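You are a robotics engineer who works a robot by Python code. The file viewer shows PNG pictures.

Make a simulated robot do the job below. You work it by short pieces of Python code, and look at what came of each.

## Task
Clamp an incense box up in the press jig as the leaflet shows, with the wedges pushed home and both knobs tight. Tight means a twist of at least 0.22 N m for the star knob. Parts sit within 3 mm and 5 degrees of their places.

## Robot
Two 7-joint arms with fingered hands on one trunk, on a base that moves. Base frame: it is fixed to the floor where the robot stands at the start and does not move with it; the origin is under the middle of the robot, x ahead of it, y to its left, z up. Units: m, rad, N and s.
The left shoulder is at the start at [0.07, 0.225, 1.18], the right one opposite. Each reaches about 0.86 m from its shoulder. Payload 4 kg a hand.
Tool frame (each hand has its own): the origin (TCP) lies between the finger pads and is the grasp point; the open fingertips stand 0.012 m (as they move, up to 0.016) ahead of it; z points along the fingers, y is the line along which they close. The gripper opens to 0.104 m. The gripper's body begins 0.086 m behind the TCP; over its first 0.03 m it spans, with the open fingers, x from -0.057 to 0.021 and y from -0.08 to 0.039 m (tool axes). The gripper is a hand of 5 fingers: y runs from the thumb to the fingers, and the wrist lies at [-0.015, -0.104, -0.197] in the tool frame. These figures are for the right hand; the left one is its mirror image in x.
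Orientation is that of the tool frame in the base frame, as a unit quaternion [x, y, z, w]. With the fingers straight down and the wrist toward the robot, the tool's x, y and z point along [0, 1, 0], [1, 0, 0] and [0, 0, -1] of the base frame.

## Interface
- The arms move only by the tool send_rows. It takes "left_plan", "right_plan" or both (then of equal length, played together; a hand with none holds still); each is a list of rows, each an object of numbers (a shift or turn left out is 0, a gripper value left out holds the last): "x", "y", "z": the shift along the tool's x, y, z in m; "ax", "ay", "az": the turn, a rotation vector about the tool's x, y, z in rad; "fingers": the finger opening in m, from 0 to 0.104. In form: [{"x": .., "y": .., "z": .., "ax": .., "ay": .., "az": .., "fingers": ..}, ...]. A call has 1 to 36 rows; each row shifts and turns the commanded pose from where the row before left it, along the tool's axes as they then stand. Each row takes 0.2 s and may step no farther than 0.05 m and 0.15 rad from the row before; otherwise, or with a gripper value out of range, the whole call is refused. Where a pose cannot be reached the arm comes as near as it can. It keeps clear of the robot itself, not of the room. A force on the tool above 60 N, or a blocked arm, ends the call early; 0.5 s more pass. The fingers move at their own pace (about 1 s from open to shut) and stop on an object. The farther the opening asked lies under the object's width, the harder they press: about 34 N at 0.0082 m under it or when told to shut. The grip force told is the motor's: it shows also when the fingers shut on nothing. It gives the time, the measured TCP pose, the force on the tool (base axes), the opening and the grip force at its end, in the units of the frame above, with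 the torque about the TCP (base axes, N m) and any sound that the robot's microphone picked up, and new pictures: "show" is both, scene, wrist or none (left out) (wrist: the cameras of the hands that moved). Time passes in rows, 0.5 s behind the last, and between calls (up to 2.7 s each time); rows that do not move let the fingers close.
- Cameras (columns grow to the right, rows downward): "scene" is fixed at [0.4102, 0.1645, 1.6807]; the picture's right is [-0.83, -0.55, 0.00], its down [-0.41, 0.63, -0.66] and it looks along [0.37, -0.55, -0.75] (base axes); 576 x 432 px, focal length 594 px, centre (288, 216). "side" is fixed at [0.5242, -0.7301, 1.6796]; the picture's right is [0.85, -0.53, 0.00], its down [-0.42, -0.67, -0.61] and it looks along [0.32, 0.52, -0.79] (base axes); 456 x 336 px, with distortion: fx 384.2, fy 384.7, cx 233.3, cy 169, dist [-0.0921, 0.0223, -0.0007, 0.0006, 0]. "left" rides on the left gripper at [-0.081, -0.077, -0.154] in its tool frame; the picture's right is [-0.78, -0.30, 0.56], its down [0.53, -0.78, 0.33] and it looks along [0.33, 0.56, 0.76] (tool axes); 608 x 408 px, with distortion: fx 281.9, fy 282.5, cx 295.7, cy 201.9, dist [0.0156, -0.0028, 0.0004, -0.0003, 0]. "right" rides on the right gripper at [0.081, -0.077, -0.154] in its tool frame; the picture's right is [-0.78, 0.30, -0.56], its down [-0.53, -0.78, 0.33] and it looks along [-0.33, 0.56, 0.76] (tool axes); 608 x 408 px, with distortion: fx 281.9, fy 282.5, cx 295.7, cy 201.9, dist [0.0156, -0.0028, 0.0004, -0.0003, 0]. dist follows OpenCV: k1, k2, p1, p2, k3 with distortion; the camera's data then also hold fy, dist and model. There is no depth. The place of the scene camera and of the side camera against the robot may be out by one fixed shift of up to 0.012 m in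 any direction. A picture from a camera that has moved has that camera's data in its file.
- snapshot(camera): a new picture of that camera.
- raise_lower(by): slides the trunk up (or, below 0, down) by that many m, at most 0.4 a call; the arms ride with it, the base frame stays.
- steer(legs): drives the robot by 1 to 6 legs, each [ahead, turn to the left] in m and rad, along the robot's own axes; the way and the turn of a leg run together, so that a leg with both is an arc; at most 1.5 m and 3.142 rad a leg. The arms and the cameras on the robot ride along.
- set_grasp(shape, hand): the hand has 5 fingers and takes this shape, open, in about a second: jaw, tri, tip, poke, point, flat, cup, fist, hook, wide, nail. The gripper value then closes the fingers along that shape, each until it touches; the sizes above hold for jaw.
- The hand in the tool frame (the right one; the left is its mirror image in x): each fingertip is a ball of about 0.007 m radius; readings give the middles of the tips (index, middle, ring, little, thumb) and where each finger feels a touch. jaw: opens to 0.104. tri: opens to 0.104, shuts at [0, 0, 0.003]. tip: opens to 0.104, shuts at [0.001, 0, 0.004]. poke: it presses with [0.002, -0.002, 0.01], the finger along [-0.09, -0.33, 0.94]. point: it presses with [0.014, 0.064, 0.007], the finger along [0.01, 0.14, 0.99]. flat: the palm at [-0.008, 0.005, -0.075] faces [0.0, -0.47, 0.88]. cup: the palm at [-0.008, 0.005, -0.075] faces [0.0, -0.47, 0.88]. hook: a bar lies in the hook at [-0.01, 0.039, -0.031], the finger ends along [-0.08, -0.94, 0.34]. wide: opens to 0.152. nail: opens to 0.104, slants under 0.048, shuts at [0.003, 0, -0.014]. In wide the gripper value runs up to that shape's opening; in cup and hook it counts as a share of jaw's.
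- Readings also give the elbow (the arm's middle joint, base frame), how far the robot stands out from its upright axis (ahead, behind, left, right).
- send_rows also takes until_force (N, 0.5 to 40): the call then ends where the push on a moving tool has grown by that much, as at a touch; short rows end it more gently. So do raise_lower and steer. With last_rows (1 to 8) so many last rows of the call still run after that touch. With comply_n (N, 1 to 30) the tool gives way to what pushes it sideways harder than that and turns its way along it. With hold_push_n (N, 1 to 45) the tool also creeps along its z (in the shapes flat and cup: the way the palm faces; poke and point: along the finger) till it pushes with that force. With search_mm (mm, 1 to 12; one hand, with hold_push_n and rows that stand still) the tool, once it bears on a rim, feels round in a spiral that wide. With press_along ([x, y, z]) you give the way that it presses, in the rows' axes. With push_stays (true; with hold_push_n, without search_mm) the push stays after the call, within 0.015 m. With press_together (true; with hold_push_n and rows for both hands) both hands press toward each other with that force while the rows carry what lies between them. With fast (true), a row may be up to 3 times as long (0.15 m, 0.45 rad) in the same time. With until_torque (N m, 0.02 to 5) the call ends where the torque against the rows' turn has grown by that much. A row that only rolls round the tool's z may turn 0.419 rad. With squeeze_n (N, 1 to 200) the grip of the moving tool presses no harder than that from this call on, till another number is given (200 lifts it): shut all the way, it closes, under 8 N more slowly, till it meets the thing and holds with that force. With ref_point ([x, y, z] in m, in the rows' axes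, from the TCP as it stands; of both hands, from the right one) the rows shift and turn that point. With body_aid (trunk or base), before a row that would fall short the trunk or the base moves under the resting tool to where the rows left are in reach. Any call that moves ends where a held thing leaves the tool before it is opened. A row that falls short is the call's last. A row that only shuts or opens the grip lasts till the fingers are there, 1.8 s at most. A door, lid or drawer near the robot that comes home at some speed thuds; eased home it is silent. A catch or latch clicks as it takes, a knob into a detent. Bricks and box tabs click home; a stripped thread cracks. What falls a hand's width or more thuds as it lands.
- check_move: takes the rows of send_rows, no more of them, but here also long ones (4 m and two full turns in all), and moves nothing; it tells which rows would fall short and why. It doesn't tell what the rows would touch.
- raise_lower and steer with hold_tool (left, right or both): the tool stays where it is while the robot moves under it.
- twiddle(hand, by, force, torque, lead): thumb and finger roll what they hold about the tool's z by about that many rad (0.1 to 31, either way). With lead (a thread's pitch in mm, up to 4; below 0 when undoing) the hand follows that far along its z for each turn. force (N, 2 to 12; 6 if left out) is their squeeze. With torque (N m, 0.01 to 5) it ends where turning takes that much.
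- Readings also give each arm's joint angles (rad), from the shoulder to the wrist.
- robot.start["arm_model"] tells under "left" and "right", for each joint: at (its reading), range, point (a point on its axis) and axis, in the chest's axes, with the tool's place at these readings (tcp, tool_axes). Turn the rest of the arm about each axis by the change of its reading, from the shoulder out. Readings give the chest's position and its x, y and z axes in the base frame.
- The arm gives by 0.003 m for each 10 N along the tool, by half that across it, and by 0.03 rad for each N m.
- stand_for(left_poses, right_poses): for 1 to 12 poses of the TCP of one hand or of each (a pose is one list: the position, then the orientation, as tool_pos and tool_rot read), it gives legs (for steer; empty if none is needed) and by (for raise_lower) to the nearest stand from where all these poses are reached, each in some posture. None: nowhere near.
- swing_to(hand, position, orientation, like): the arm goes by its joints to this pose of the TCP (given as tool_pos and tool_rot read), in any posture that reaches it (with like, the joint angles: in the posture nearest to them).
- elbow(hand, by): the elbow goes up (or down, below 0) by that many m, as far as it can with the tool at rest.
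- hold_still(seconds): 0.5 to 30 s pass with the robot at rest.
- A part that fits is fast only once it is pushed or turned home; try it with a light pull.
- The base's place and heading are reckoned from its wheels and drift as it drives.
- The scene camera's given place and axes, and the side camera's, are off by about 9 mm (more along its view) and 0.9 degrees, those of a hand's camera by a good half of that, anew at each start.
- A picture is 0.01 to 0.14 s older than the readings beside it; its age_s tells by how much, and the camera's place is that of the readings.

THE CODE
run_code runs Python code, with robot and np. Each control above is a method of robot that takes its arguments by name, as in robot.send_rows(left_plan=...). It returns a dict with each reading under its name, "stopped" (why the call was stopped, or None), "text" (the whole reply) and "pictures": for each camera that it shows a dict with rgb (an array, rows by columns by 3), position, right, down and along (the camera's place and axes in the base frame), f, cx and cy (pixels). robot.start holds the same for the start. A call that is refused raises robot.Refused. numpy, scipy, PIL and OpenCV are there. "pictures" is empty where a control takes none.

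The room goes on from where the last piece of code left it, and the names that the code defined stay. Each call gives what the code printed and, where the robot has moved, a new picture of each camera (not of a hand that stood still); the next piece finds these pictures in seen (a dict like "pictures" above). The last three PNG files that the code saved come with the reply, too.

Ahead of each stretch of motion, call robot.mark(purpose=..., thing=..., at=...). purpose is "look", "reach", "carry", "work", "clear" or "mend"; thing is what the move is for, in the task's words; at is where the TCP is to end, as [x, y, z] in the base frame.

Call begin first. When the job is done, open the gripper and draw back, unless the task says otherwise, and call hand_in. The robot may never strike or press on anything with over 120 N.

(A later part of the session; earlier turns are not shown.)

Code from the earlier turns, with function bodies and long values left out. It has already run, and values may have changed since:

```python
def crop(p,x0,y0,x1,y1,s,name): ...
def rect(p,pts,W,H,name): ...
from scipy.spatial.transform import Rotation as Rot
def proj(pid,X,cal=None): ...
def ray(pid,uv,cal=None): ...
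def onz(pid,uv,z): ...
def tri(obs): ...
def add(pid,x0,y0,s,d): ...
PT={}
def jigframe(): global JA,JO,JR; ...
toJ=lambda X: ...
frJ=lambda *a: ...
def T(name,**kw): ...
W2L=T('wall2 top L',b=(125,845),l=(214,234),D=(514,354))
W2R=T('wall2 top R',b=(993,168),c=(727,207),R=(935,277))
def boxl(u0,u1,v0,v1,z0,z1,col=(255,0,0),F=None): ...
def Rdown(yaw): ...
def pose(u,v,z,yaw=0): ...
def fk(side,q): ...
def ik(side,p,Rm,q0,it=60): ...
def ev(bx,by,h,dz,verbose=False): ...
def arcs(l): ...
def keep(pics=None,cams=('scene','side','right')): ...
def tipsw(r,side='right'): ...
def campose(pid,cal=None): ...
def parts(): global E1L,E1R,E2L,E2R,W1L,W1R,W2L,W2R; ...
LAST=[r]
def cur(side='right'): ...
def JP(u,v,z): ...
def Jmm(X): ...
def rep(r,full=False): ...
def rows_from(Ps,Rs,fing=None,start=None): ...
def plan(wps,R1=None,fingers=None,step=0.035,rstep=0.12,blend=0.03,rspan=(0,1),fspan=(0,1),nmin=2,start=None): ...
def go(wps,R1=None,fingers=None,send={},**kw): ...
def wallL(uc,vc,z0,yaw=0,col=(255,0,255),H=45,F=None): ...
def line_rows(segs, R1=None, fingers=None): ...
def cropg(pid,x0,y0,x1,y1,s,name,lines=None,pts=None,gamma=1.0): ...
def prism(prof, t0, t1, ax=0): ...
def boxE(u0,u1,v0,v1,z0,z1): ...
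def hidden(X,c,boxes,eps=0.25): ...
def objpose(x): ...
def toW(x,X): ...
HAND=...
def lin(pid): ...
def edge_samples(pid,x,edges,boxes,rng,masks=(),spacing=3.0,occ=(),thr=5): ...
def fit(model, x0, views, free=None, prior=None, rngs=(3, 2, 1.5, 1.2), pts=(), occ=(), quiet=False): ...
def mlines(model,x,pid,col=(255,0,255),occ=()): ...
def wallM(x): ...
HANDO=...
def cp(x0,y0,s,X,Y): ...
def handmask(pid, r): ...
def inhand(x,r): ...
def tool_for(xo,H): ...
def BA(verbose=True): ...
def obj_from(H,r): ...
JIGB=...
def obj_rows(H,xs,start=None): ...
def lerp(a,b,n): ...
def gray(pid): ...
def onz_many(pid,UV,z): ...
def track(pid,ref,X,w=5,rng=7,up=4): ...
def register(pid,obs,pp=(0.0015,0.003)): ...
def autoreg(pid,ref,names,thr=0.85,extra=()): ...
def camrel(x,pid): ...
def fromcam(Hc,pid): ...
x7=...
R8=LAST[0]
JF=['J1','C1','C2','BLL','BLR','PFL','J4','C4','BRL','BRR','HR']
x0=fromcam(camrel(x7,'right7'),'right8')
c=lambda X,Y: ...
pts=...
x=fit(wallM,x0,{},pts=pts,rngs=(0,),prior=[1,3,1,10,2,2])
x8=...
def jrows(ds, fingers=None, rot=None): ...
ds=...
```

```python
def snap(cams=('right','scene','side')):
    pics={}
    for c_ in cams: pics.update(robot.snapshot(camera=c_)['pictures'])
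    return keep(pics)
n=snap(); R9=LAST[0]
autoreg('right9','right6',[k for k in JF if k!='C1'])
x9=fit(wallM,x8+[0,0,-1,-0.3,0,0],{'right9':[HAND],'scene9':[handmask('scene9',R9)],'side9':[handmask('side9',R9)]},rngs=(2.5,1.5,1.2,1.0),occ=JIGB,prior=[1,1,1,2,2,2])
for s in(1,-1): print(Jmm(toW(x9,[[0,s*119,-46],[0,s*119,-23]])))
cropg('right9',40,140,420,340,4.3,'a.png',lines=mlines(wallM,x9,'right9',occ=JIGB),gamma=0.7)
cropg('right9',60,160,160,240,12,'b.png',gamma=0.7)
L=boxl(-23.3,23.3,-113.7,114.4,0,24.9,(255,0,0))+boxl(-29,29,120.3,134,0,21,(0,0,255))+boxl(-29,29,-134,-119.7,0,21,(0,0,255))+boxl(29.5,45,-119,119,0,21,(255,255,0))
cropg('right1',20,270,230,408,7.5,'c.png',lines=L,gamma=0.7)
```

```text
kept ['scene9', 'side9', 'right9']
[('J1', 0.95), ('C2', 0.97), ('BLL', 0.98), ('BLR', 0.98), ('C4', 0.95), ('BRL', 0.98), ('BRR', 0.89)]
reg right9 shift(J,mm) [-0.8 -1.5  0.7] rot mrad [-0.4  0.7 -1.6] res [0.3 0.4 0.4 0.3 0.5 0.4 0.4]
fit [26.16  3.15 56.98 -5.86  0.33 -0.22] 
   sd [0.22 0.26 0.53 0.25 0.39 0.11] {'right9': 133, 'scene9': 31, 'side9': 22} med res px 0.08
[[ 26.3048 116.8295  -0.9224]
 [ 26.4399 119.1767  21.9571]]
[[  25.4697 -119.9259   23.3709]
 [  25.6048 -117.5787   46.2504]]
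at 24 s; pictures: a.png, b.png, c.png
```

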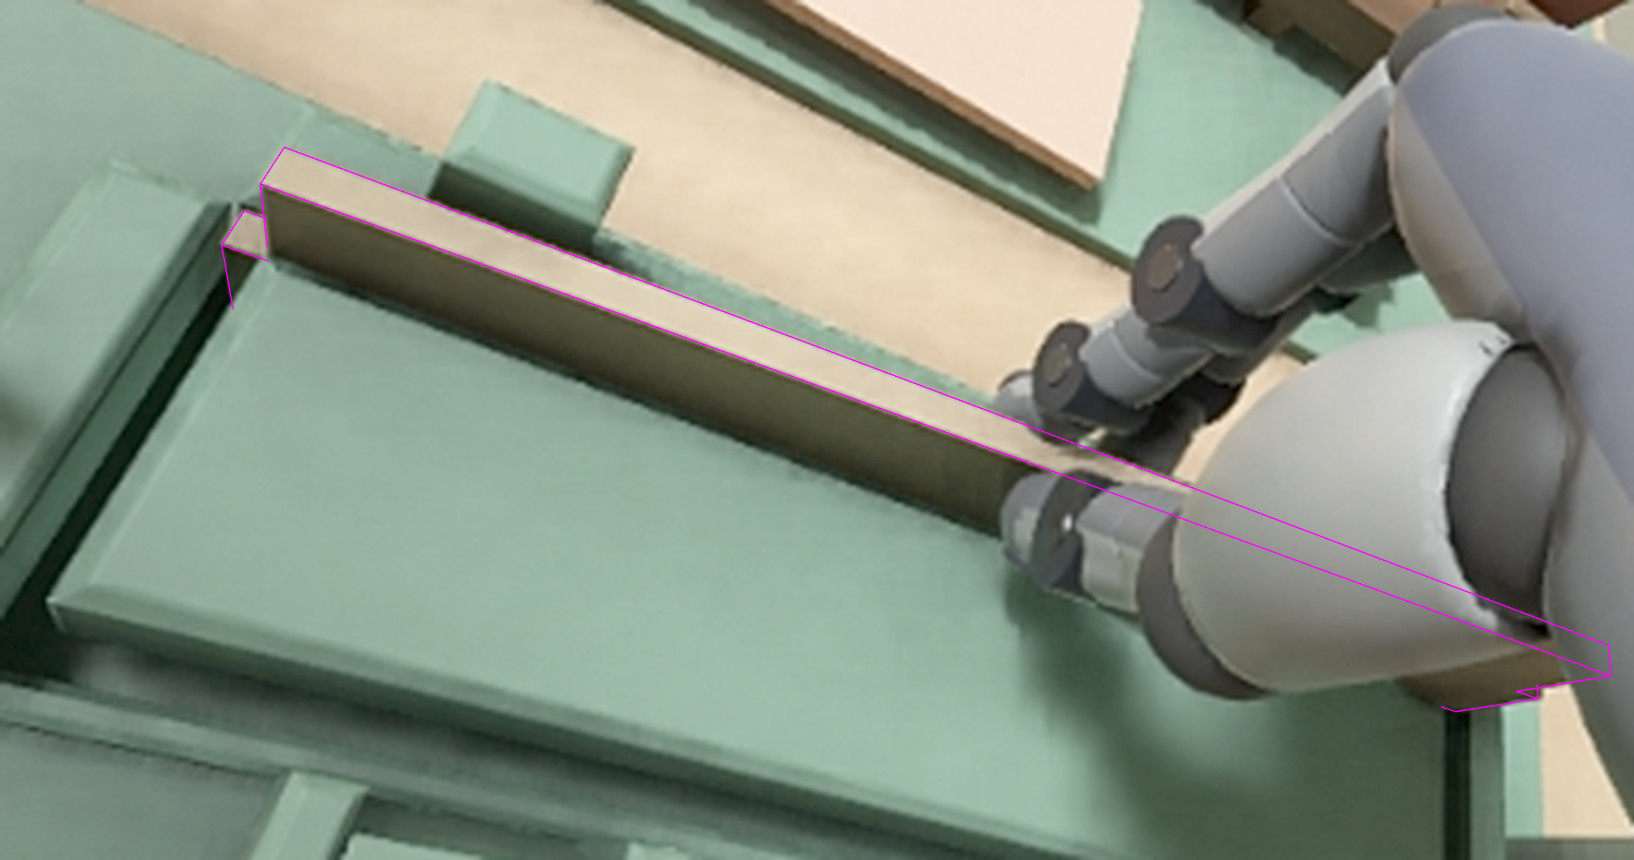

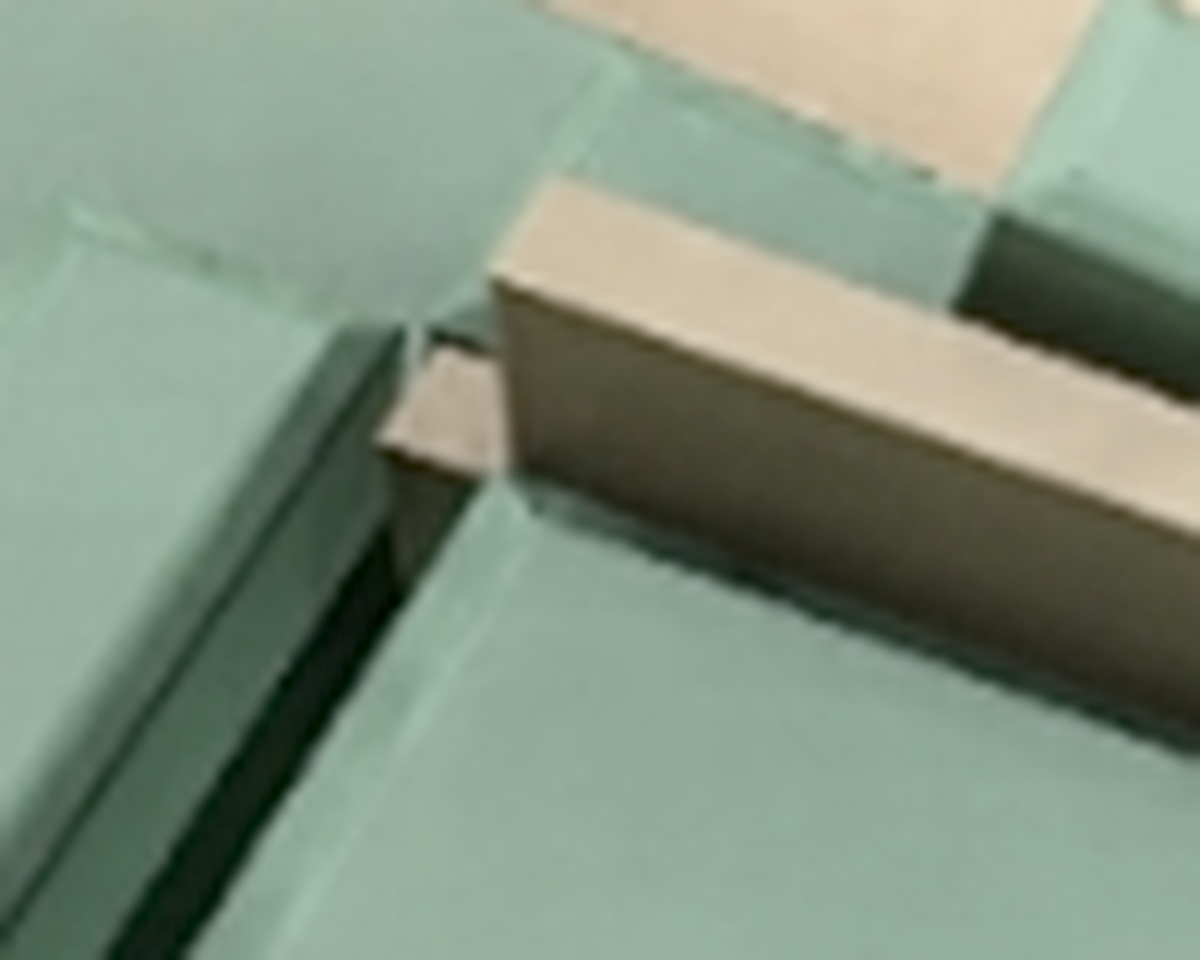

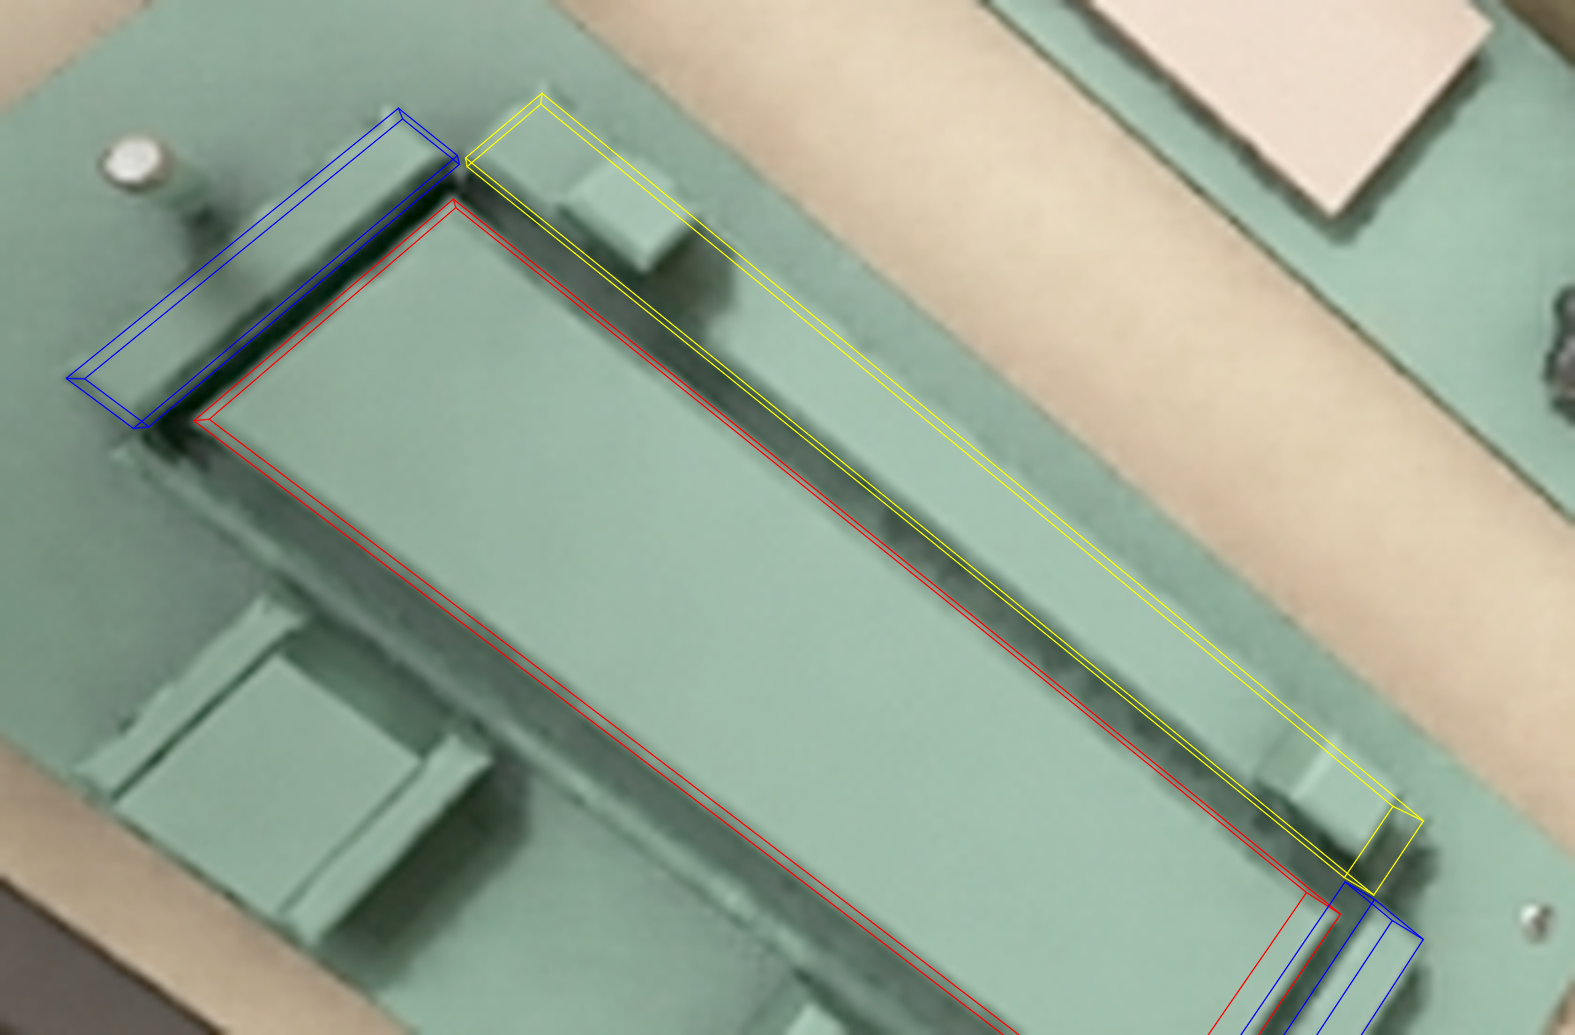

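```python
for pid,uv in [('right9',cp(60,160,12,405,325)),('right9',cp(60,160,12,0,875)),('right9',cp(60,160,12,422,325)),('right6',cp(0,140,6,503,429)),('right6',cp(0,140,6,222,1012)),('right6',cp(0,140,6,518,428)),('right9',cp(60,160,12,378,440)),('right9',cp(60,160,12,435,350))]:
    print(pid,np.round(Jmm(onz(pid,uv,JP(0,0,21)[2])),1))
print('right stop edge',[np.round(Jmm(onz('right6',cp(200,230,7,X,Y),JP(0,0,21)[2])),1) for X,Y in[(1090,520),(1080,870)]])
cropg('side0',225,255,265,290,28,'a.png',lines=L,gamma=0.7)
cropg('scene0',320,230,370,280,24,'b.png',lines=L,gamma=0.7)
```

```text
right9 [ 30.1 121.   21. ]
right9 [ -0.2 122.4  21. ]
right9 [ 30.4 120.4  21. ]
right6 [ 29.5 121.1  21. ]
right6 [-29.8 118.4  21. ]
right6 [ 30.1 120.   21. ]
right9 [ 24.2 119.4  21. ]
right9 [ 29.4 119.4  21. ]
right stop edge [array([  19.2, -125.7,   21. ]), array([ -26.2, -125.7,   21. ])]
at 24 s; pictures: a.png, b.png
```

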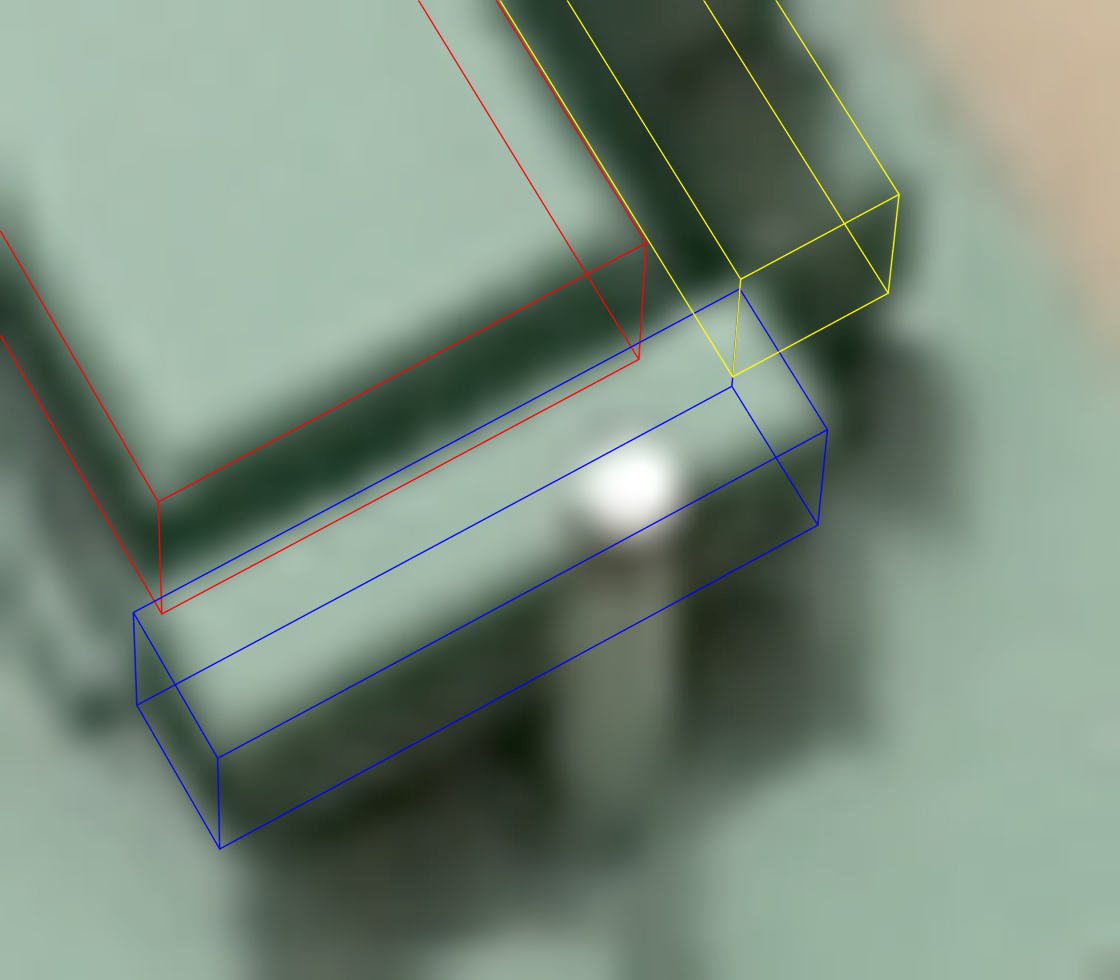

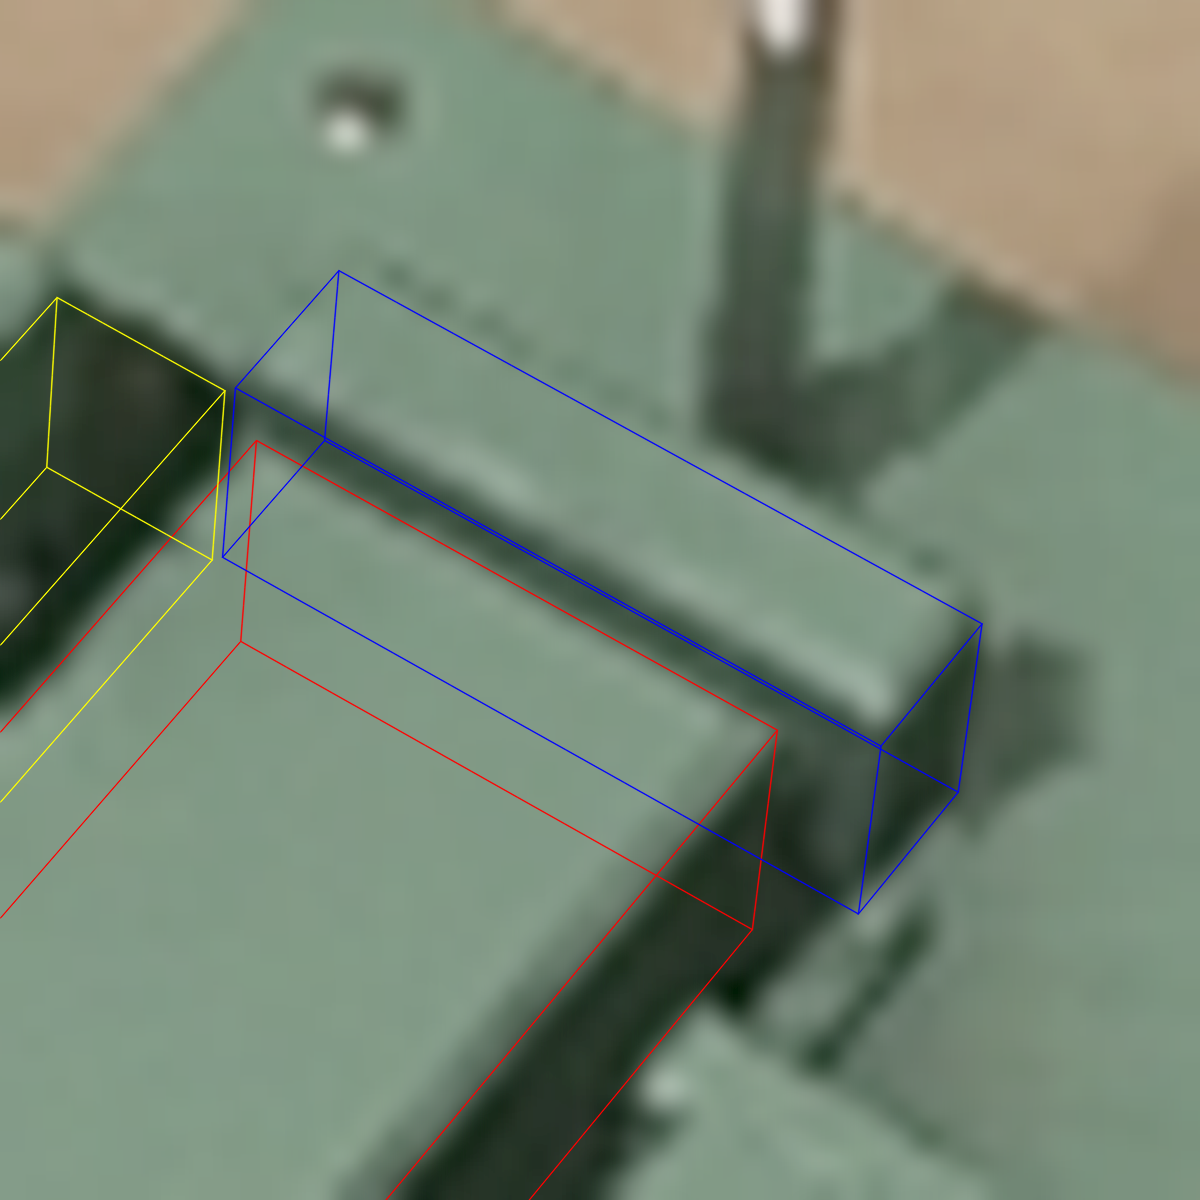

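```python
ds=[[0.2,0.8,0.3],[0.2,0.8,0],[0.1,0.7,0],[0,0.3,-0.7],[0,0,-1.2],[0,-0.3,-1.5],[0,-0.5,-1.5],[0,-0.6,-1.5],[0,-0.6,-1.5],[0,-0.6,-1.5],[0,-0.6,-1.5],[0,-0.5,-1]]+[[0,-0.1,-1]]*5
r=rep(robot.send_rows(right_plan=jrows(ds,rot=[[0,0,1]]*3),until_force=7))
```

```text
t 28.4 stopped: stopped in row 17 (right hand): the force on the tool changed by as much as was asked; the commanded pose now lies on the row's line, as far along as the tool got | TCP(J) [29.   0.5 41.5] rot(J)deg [ 0.69 -2.1  -5.44] F(J) [0.  1.4 2.1] T [0.049 0.022 0.01 ] open 0.0 gripF 14.9
    right_fingertips: [[0.0103, 0.0045, 0.0046], [-0.0084, 0.0074, 0.0022], [-0.0249, -0.0044, -0.0656], [-0.0369, -0.0062, -0.0708], [0.001, -0.0089, 0.0028]]
    right_touch: [[0.009, -0.0001, 0.0039], [-0.0088, 0.0019, 0.0027], -, -, [0.0006, -0.0052, 0.0028]]
    right_joint angles: [-0.625, 0.812, 0.005, 2.189, 0.077, -0.977, 1.021]
    right_elbow: [0.386, -0.5067, 1.097]
    right joints allow a turn about the tool's z of: [1.92, -0.873]
    trunk travel left (down, up): [-0.788, 0.152]
    stopped in row 17 (right hand): the force on the tool changed by as much as was asked; the commanded pose now lies on the row's line, as far along as the tool got
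at 28 s; pictures: scene, right, side
```

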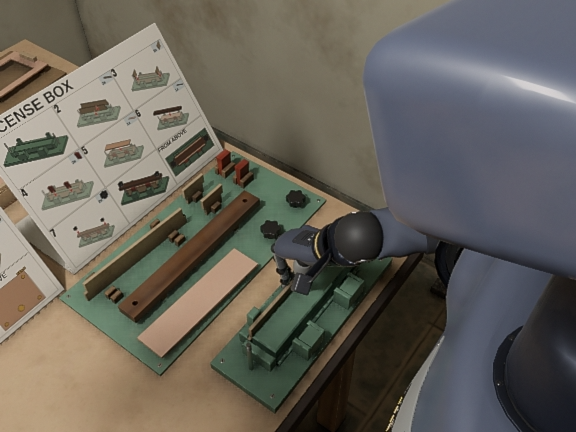

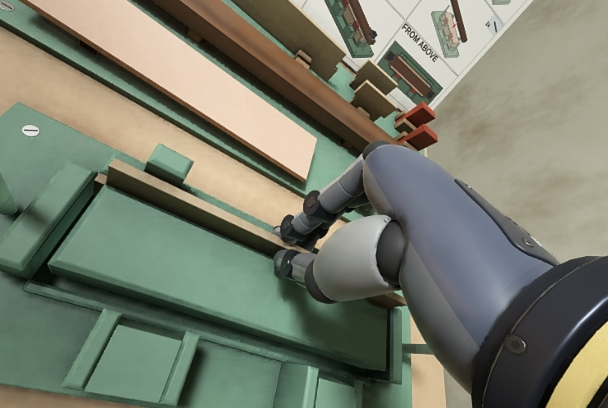

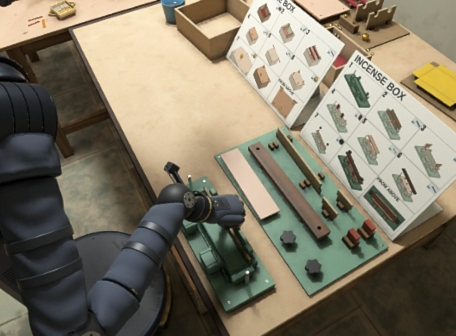

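```python
n=keep(); R10=LAST[0]
autoreg('right10','right6',[k for k in JF if k!='C1'])
x10=fit(wallM,[26.6,0.3,45,0,0,0],{'right10':[HAND],'scene10':[handmask('scene10',R10)],'side10':[handmask('side10',R10)]},rngs=(2.5,1.5,1.2,1.0),occ=JIGB,prior=[1,1,2,2,2,2])
cropg('right10',40,130,420,340,4.3,'a.png',lines=mlines(wallM,x10,'right10',occ=JIGB),gamma=0.7)
parts()
m=Jmm((W2L+W2R)/2); d=Jmm(W2L)-Jmm(W2R)
xw2=fit(wallM,[m[0],m[1],35.5,0,0,np.degrees(np.arctan2(-d[0],d[1]))],{'scene0':[],'side0':[],'right1':[],'right2':[],'right3':[],'left0':[]},rngs=(2,1.5,1.2,1.0),prior=[2,2,1,0.2,0.2,2],occ=[(277,297,-10,30,-11,2),(277,297,160,200,-11,2)])
cropg('right1',160,130,290,250,10,'b.png',lines=mlines(wallM,xw2,'right1'),gamma=0.7)
```

```text
kept ['scene10', 'side10', 'right10']
[('J1', 0.95), ('C2', 0.95), ('BLL', 0.99), ('BLR', 0.98), ('BRL', 0.98)]
reg right10 shift(J,mm) [-0.8 -0.6 -0.5] rot mrad [ 0.7 -2.6 -1.4] res [0.1 0.1 0.2 0.1 0.1]
fit [26.94  0.8  46.24 -0.21  1.03 -0.12] 
   sd [0.2  0.2  0.44 0.27 0.35 0.13] {'right10': 131, 'scene10': 30, 'side10': 22} med res px 0.1
wall1 top L [198.9  62.2  34.7] [ 0.9182 -0.2689  0.8333] [0.4, 0.6, 0.1, 0.9, 0.5]
wall1 top R [ 198.3 -164.8   35. ] [ 0.9093 -0.4957  0.8336] [0.2, 0.3, 0.4]
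wall2 top L [317.7 207.1  33.1] [ 1.0423 -0.1285  0.8317] [0.7, 0.4, 0.7, 0.6]
wall2 top R [305.2 -18.6  32.7] [ 1.0214 -0.3536  0.8312] [0.4, 0.3, 0.6, 0.1]
end1 top L [284.3 -56.3  36.1] [ 0.9992 -0.3905  0.8347] [0.8, 0.3, 0.7, 0.1]
end1 top R [ 284.5 -112.9   34.7] [ 0.9973 -0.447   0.8333] [0.0, 0.0, 0.4, 0.5]
end2 top L [334.7 -56.1  34.3] [ 1.0495 -0.3921  0.8328] [0.4, 0.1, 0.3, 0.4]
end2 top R [ 334.4 -112.9   35.2] [ 1.0471 -0.4488  0.8337] [0.3, 0.2, 0.2, 0.3]
fit [309.99  93.91  36.21   0.24  -0.95  -3.28] 
   sd [0.16 0.13 0.16 0.13 0.08 0.12] {'scene0': 116, 'side0': 53, 'right1': 105, 'right2': 218, 'right3': 184, 'left0': 81} med res px 0.09
at 28 s; pictures: a.png, b.png
```

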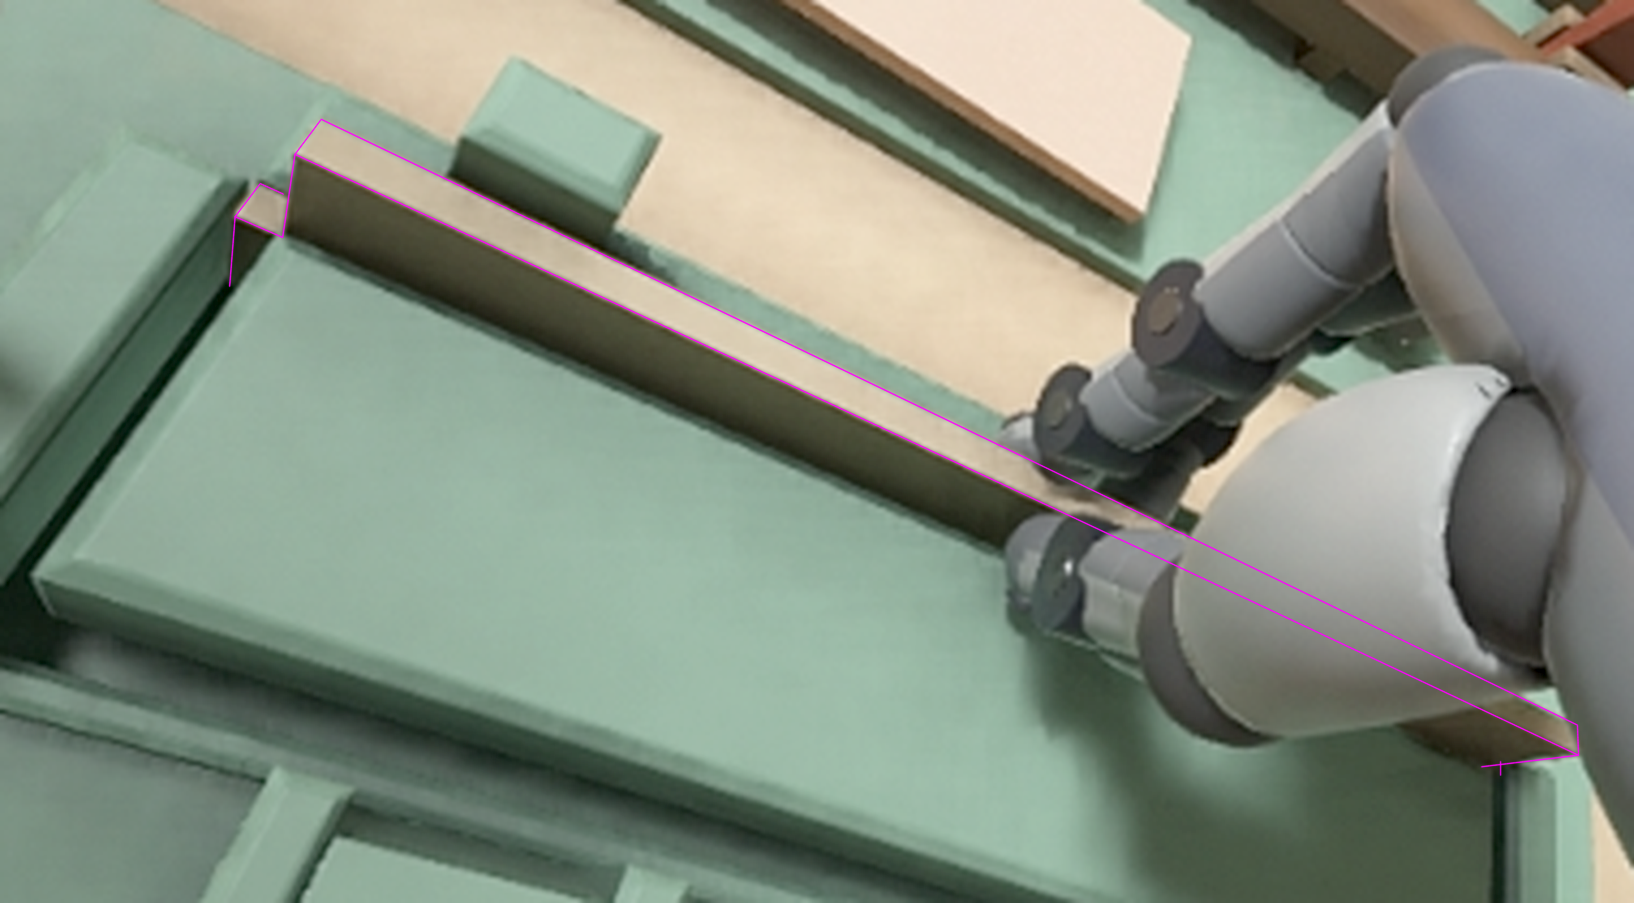

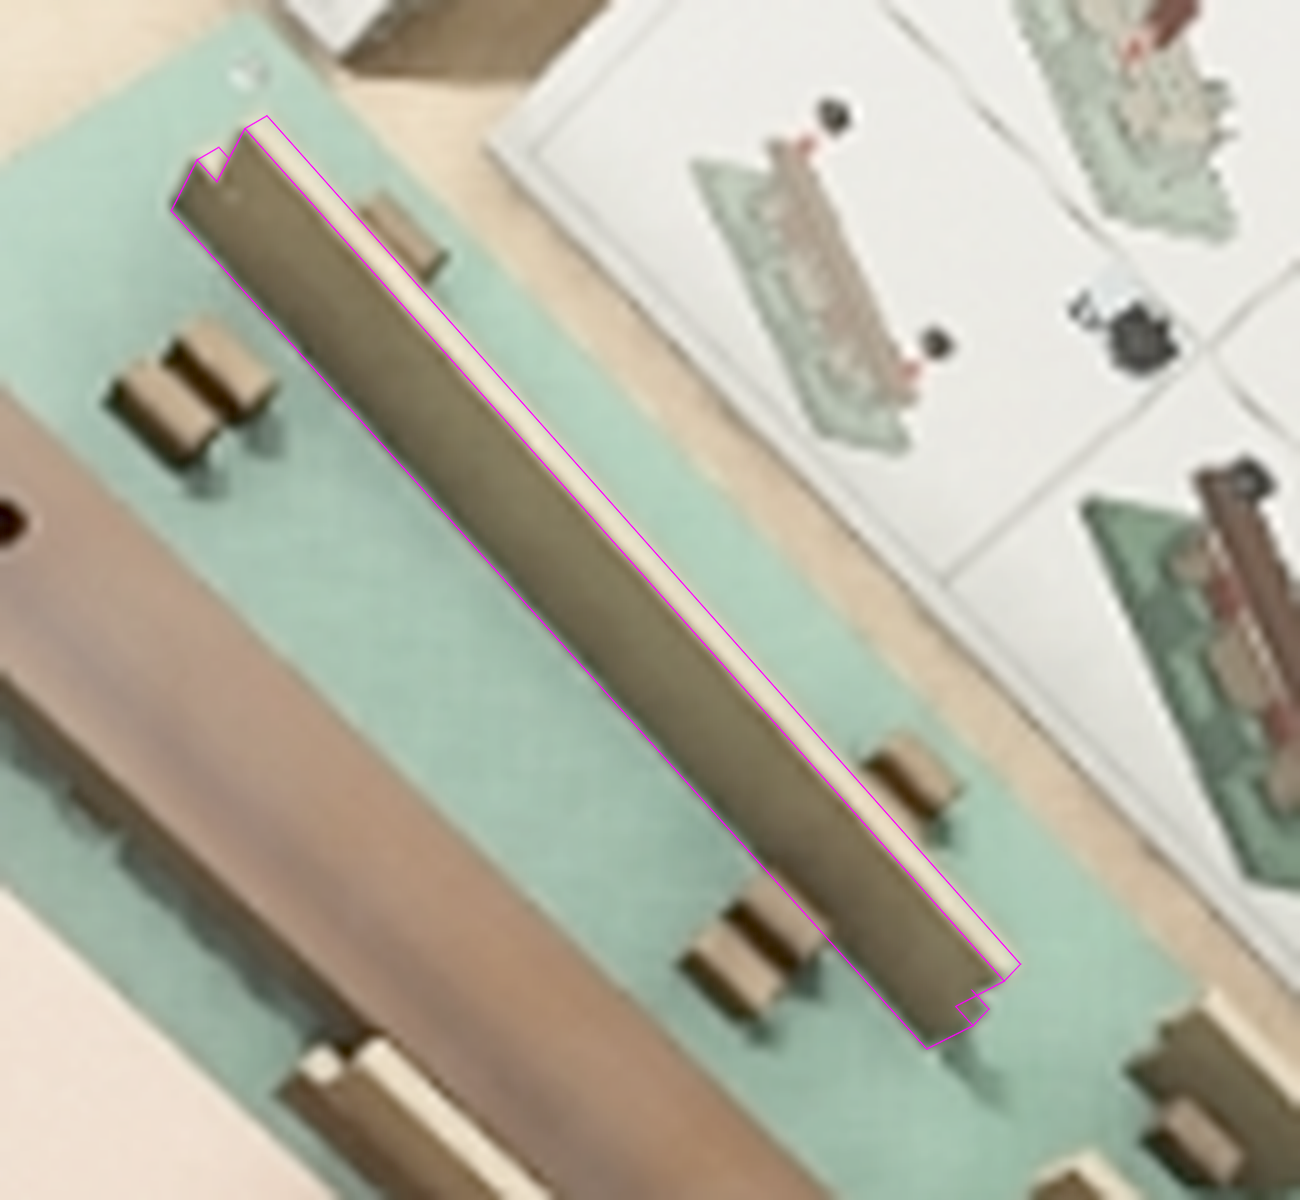

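```python
WALL1=x10.copy()
def fl(P): return [float(a) for a in P]
j=Jmm(cur()[0])
robot.mark(purpose='clear',thing='first long wall',at=fl(JP(j[0],j[1],75)))
r=rep(robot.send_rows(right_plan=[dict(fingers=0.026)]))
robot.mark(purpose='reach',thing='second long wall',at=fl(JP(311,94,32)))
Q=Rdown(np.radians(-7.3))
rows=plan([JP(j[0],j[1],100),JP(311,94,100),JP(311,94,62)],Q,step=0.04,blend=0.035,rspan=(0.15,0.8))
ck=robot.check_move(right_plan=rows); print(len(rows),ck['text'])
if ck['text'].startswith('every row'): r=rep(robot.send_rows(right_plan=rows))
```

```text
t 30.1 stopped: None | TCP(J) [27.5 -0.8 41.1] rot(J)deg [ 0.69 -2.1  -5.44] F(J) [-0.1 -0.1 -0.5] T [-0.02  -0.011  0.02 ] open 0.0242 gripF 0.1
    right_mean force: [0.2, 0.5, 0.65]
    right_fingertips: [[0.0083, 0.0204, 0.0039], [-0.0094, 0.0196, 0.0048], [-0.0254, -0.008, -0.0562], [-0.0365, -0.0078, -0.0633], [-0.0002, -0.021, 0.004]]
    right_joint angles: [-0.628, 0.81, 0.007, 2.189, 0.073, -0.976, 1.021]
    right_elbow: [0.3874, -0.5047, 1.0984]
    right joints allow a turn about the tool's z of: [1.92, -0.873]
    trunk travel left (down, up): [-0.788, 0.152]
14 every row is in reach
right fingertips at the last pose, as now bent (base frame): [[1.053, -0.236, 0.856], [1.05, -0.253, 0.856], [1.02, -0.264, 0.916], [1.018, -0.276, 0.923], [1.011, -0.237, 0.856]]
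t 33.3 stopped: None | TCP(J) [312.7  94.8  60.7] rot(J)deg [-0.25  0.4  -7.39] F(J) [-0.5 -0.4  1.4] T [ 0.009  0.02  -0.06 ] open 0.0242 gripF 0.0
    right_fingertips: [[0.0083, 0.0204, 0.0039], [-0.0094, 0.0196, 0.0048], [-0.025, -0.0062, -0.0557], [-0.036, -0.0089, -0.0625], [-0.0002, -0.021, 0.004]]
    right_joint angles: [0.541, 0.51, -0.424, 1.281, 0.248, -1.124, 0.679]
    right_elbow: [0.6424, -0.3576, 1.0519]
    right joints allow a turn about the tool's z of: [1.396, -1.571]
    trunk travel left (down, up): [-0.788, 0.152]
at 33 s; pictures: scene, right, side
```

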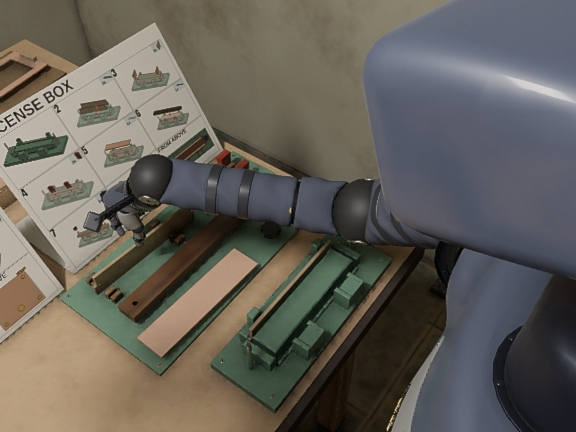

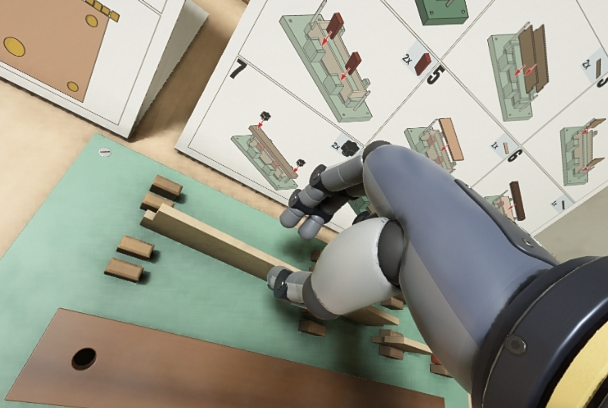

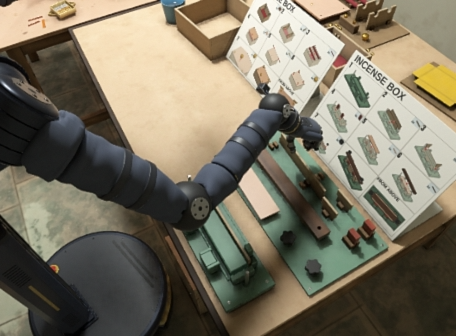

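```python
n=keep(); R11=LAST[0]
x11=fit(wallM,xw2,{'right11':[HANDO]},free=[0,1,5],rngs=(4,2.5,1.5,1.2))
cropg('right11',60,130,440,380,4.3,'a.png',lines=mlines(wallM,x11,'right11'),pts=list(PT.values()),gamma=0.8)
cropg('right11',220,0,460,190,7,'b.png')
cropg('right11',460,10,608,230,7,'c.png')
```

```text
kept ['scene11', 'side11', 'right11']
numpy/_core/fromnumeric.py:3860: RuntimeWarning: Mean of empty slice.
  return _methods._mean(a, axis=axis, dtype=dtype,
numpy/_core/_methods.py:144: RuntimeWarning: invalid value encountered in scalar divide
  ret = ret.dtype.type(ret / rcount)
fit [ 284.96 -265.69   36.21    0.24   -0.95   -4.25] 
   sd None {'right11': 0} med res px nan
at 33 s; pictures: a.png, b.png, c.png
```

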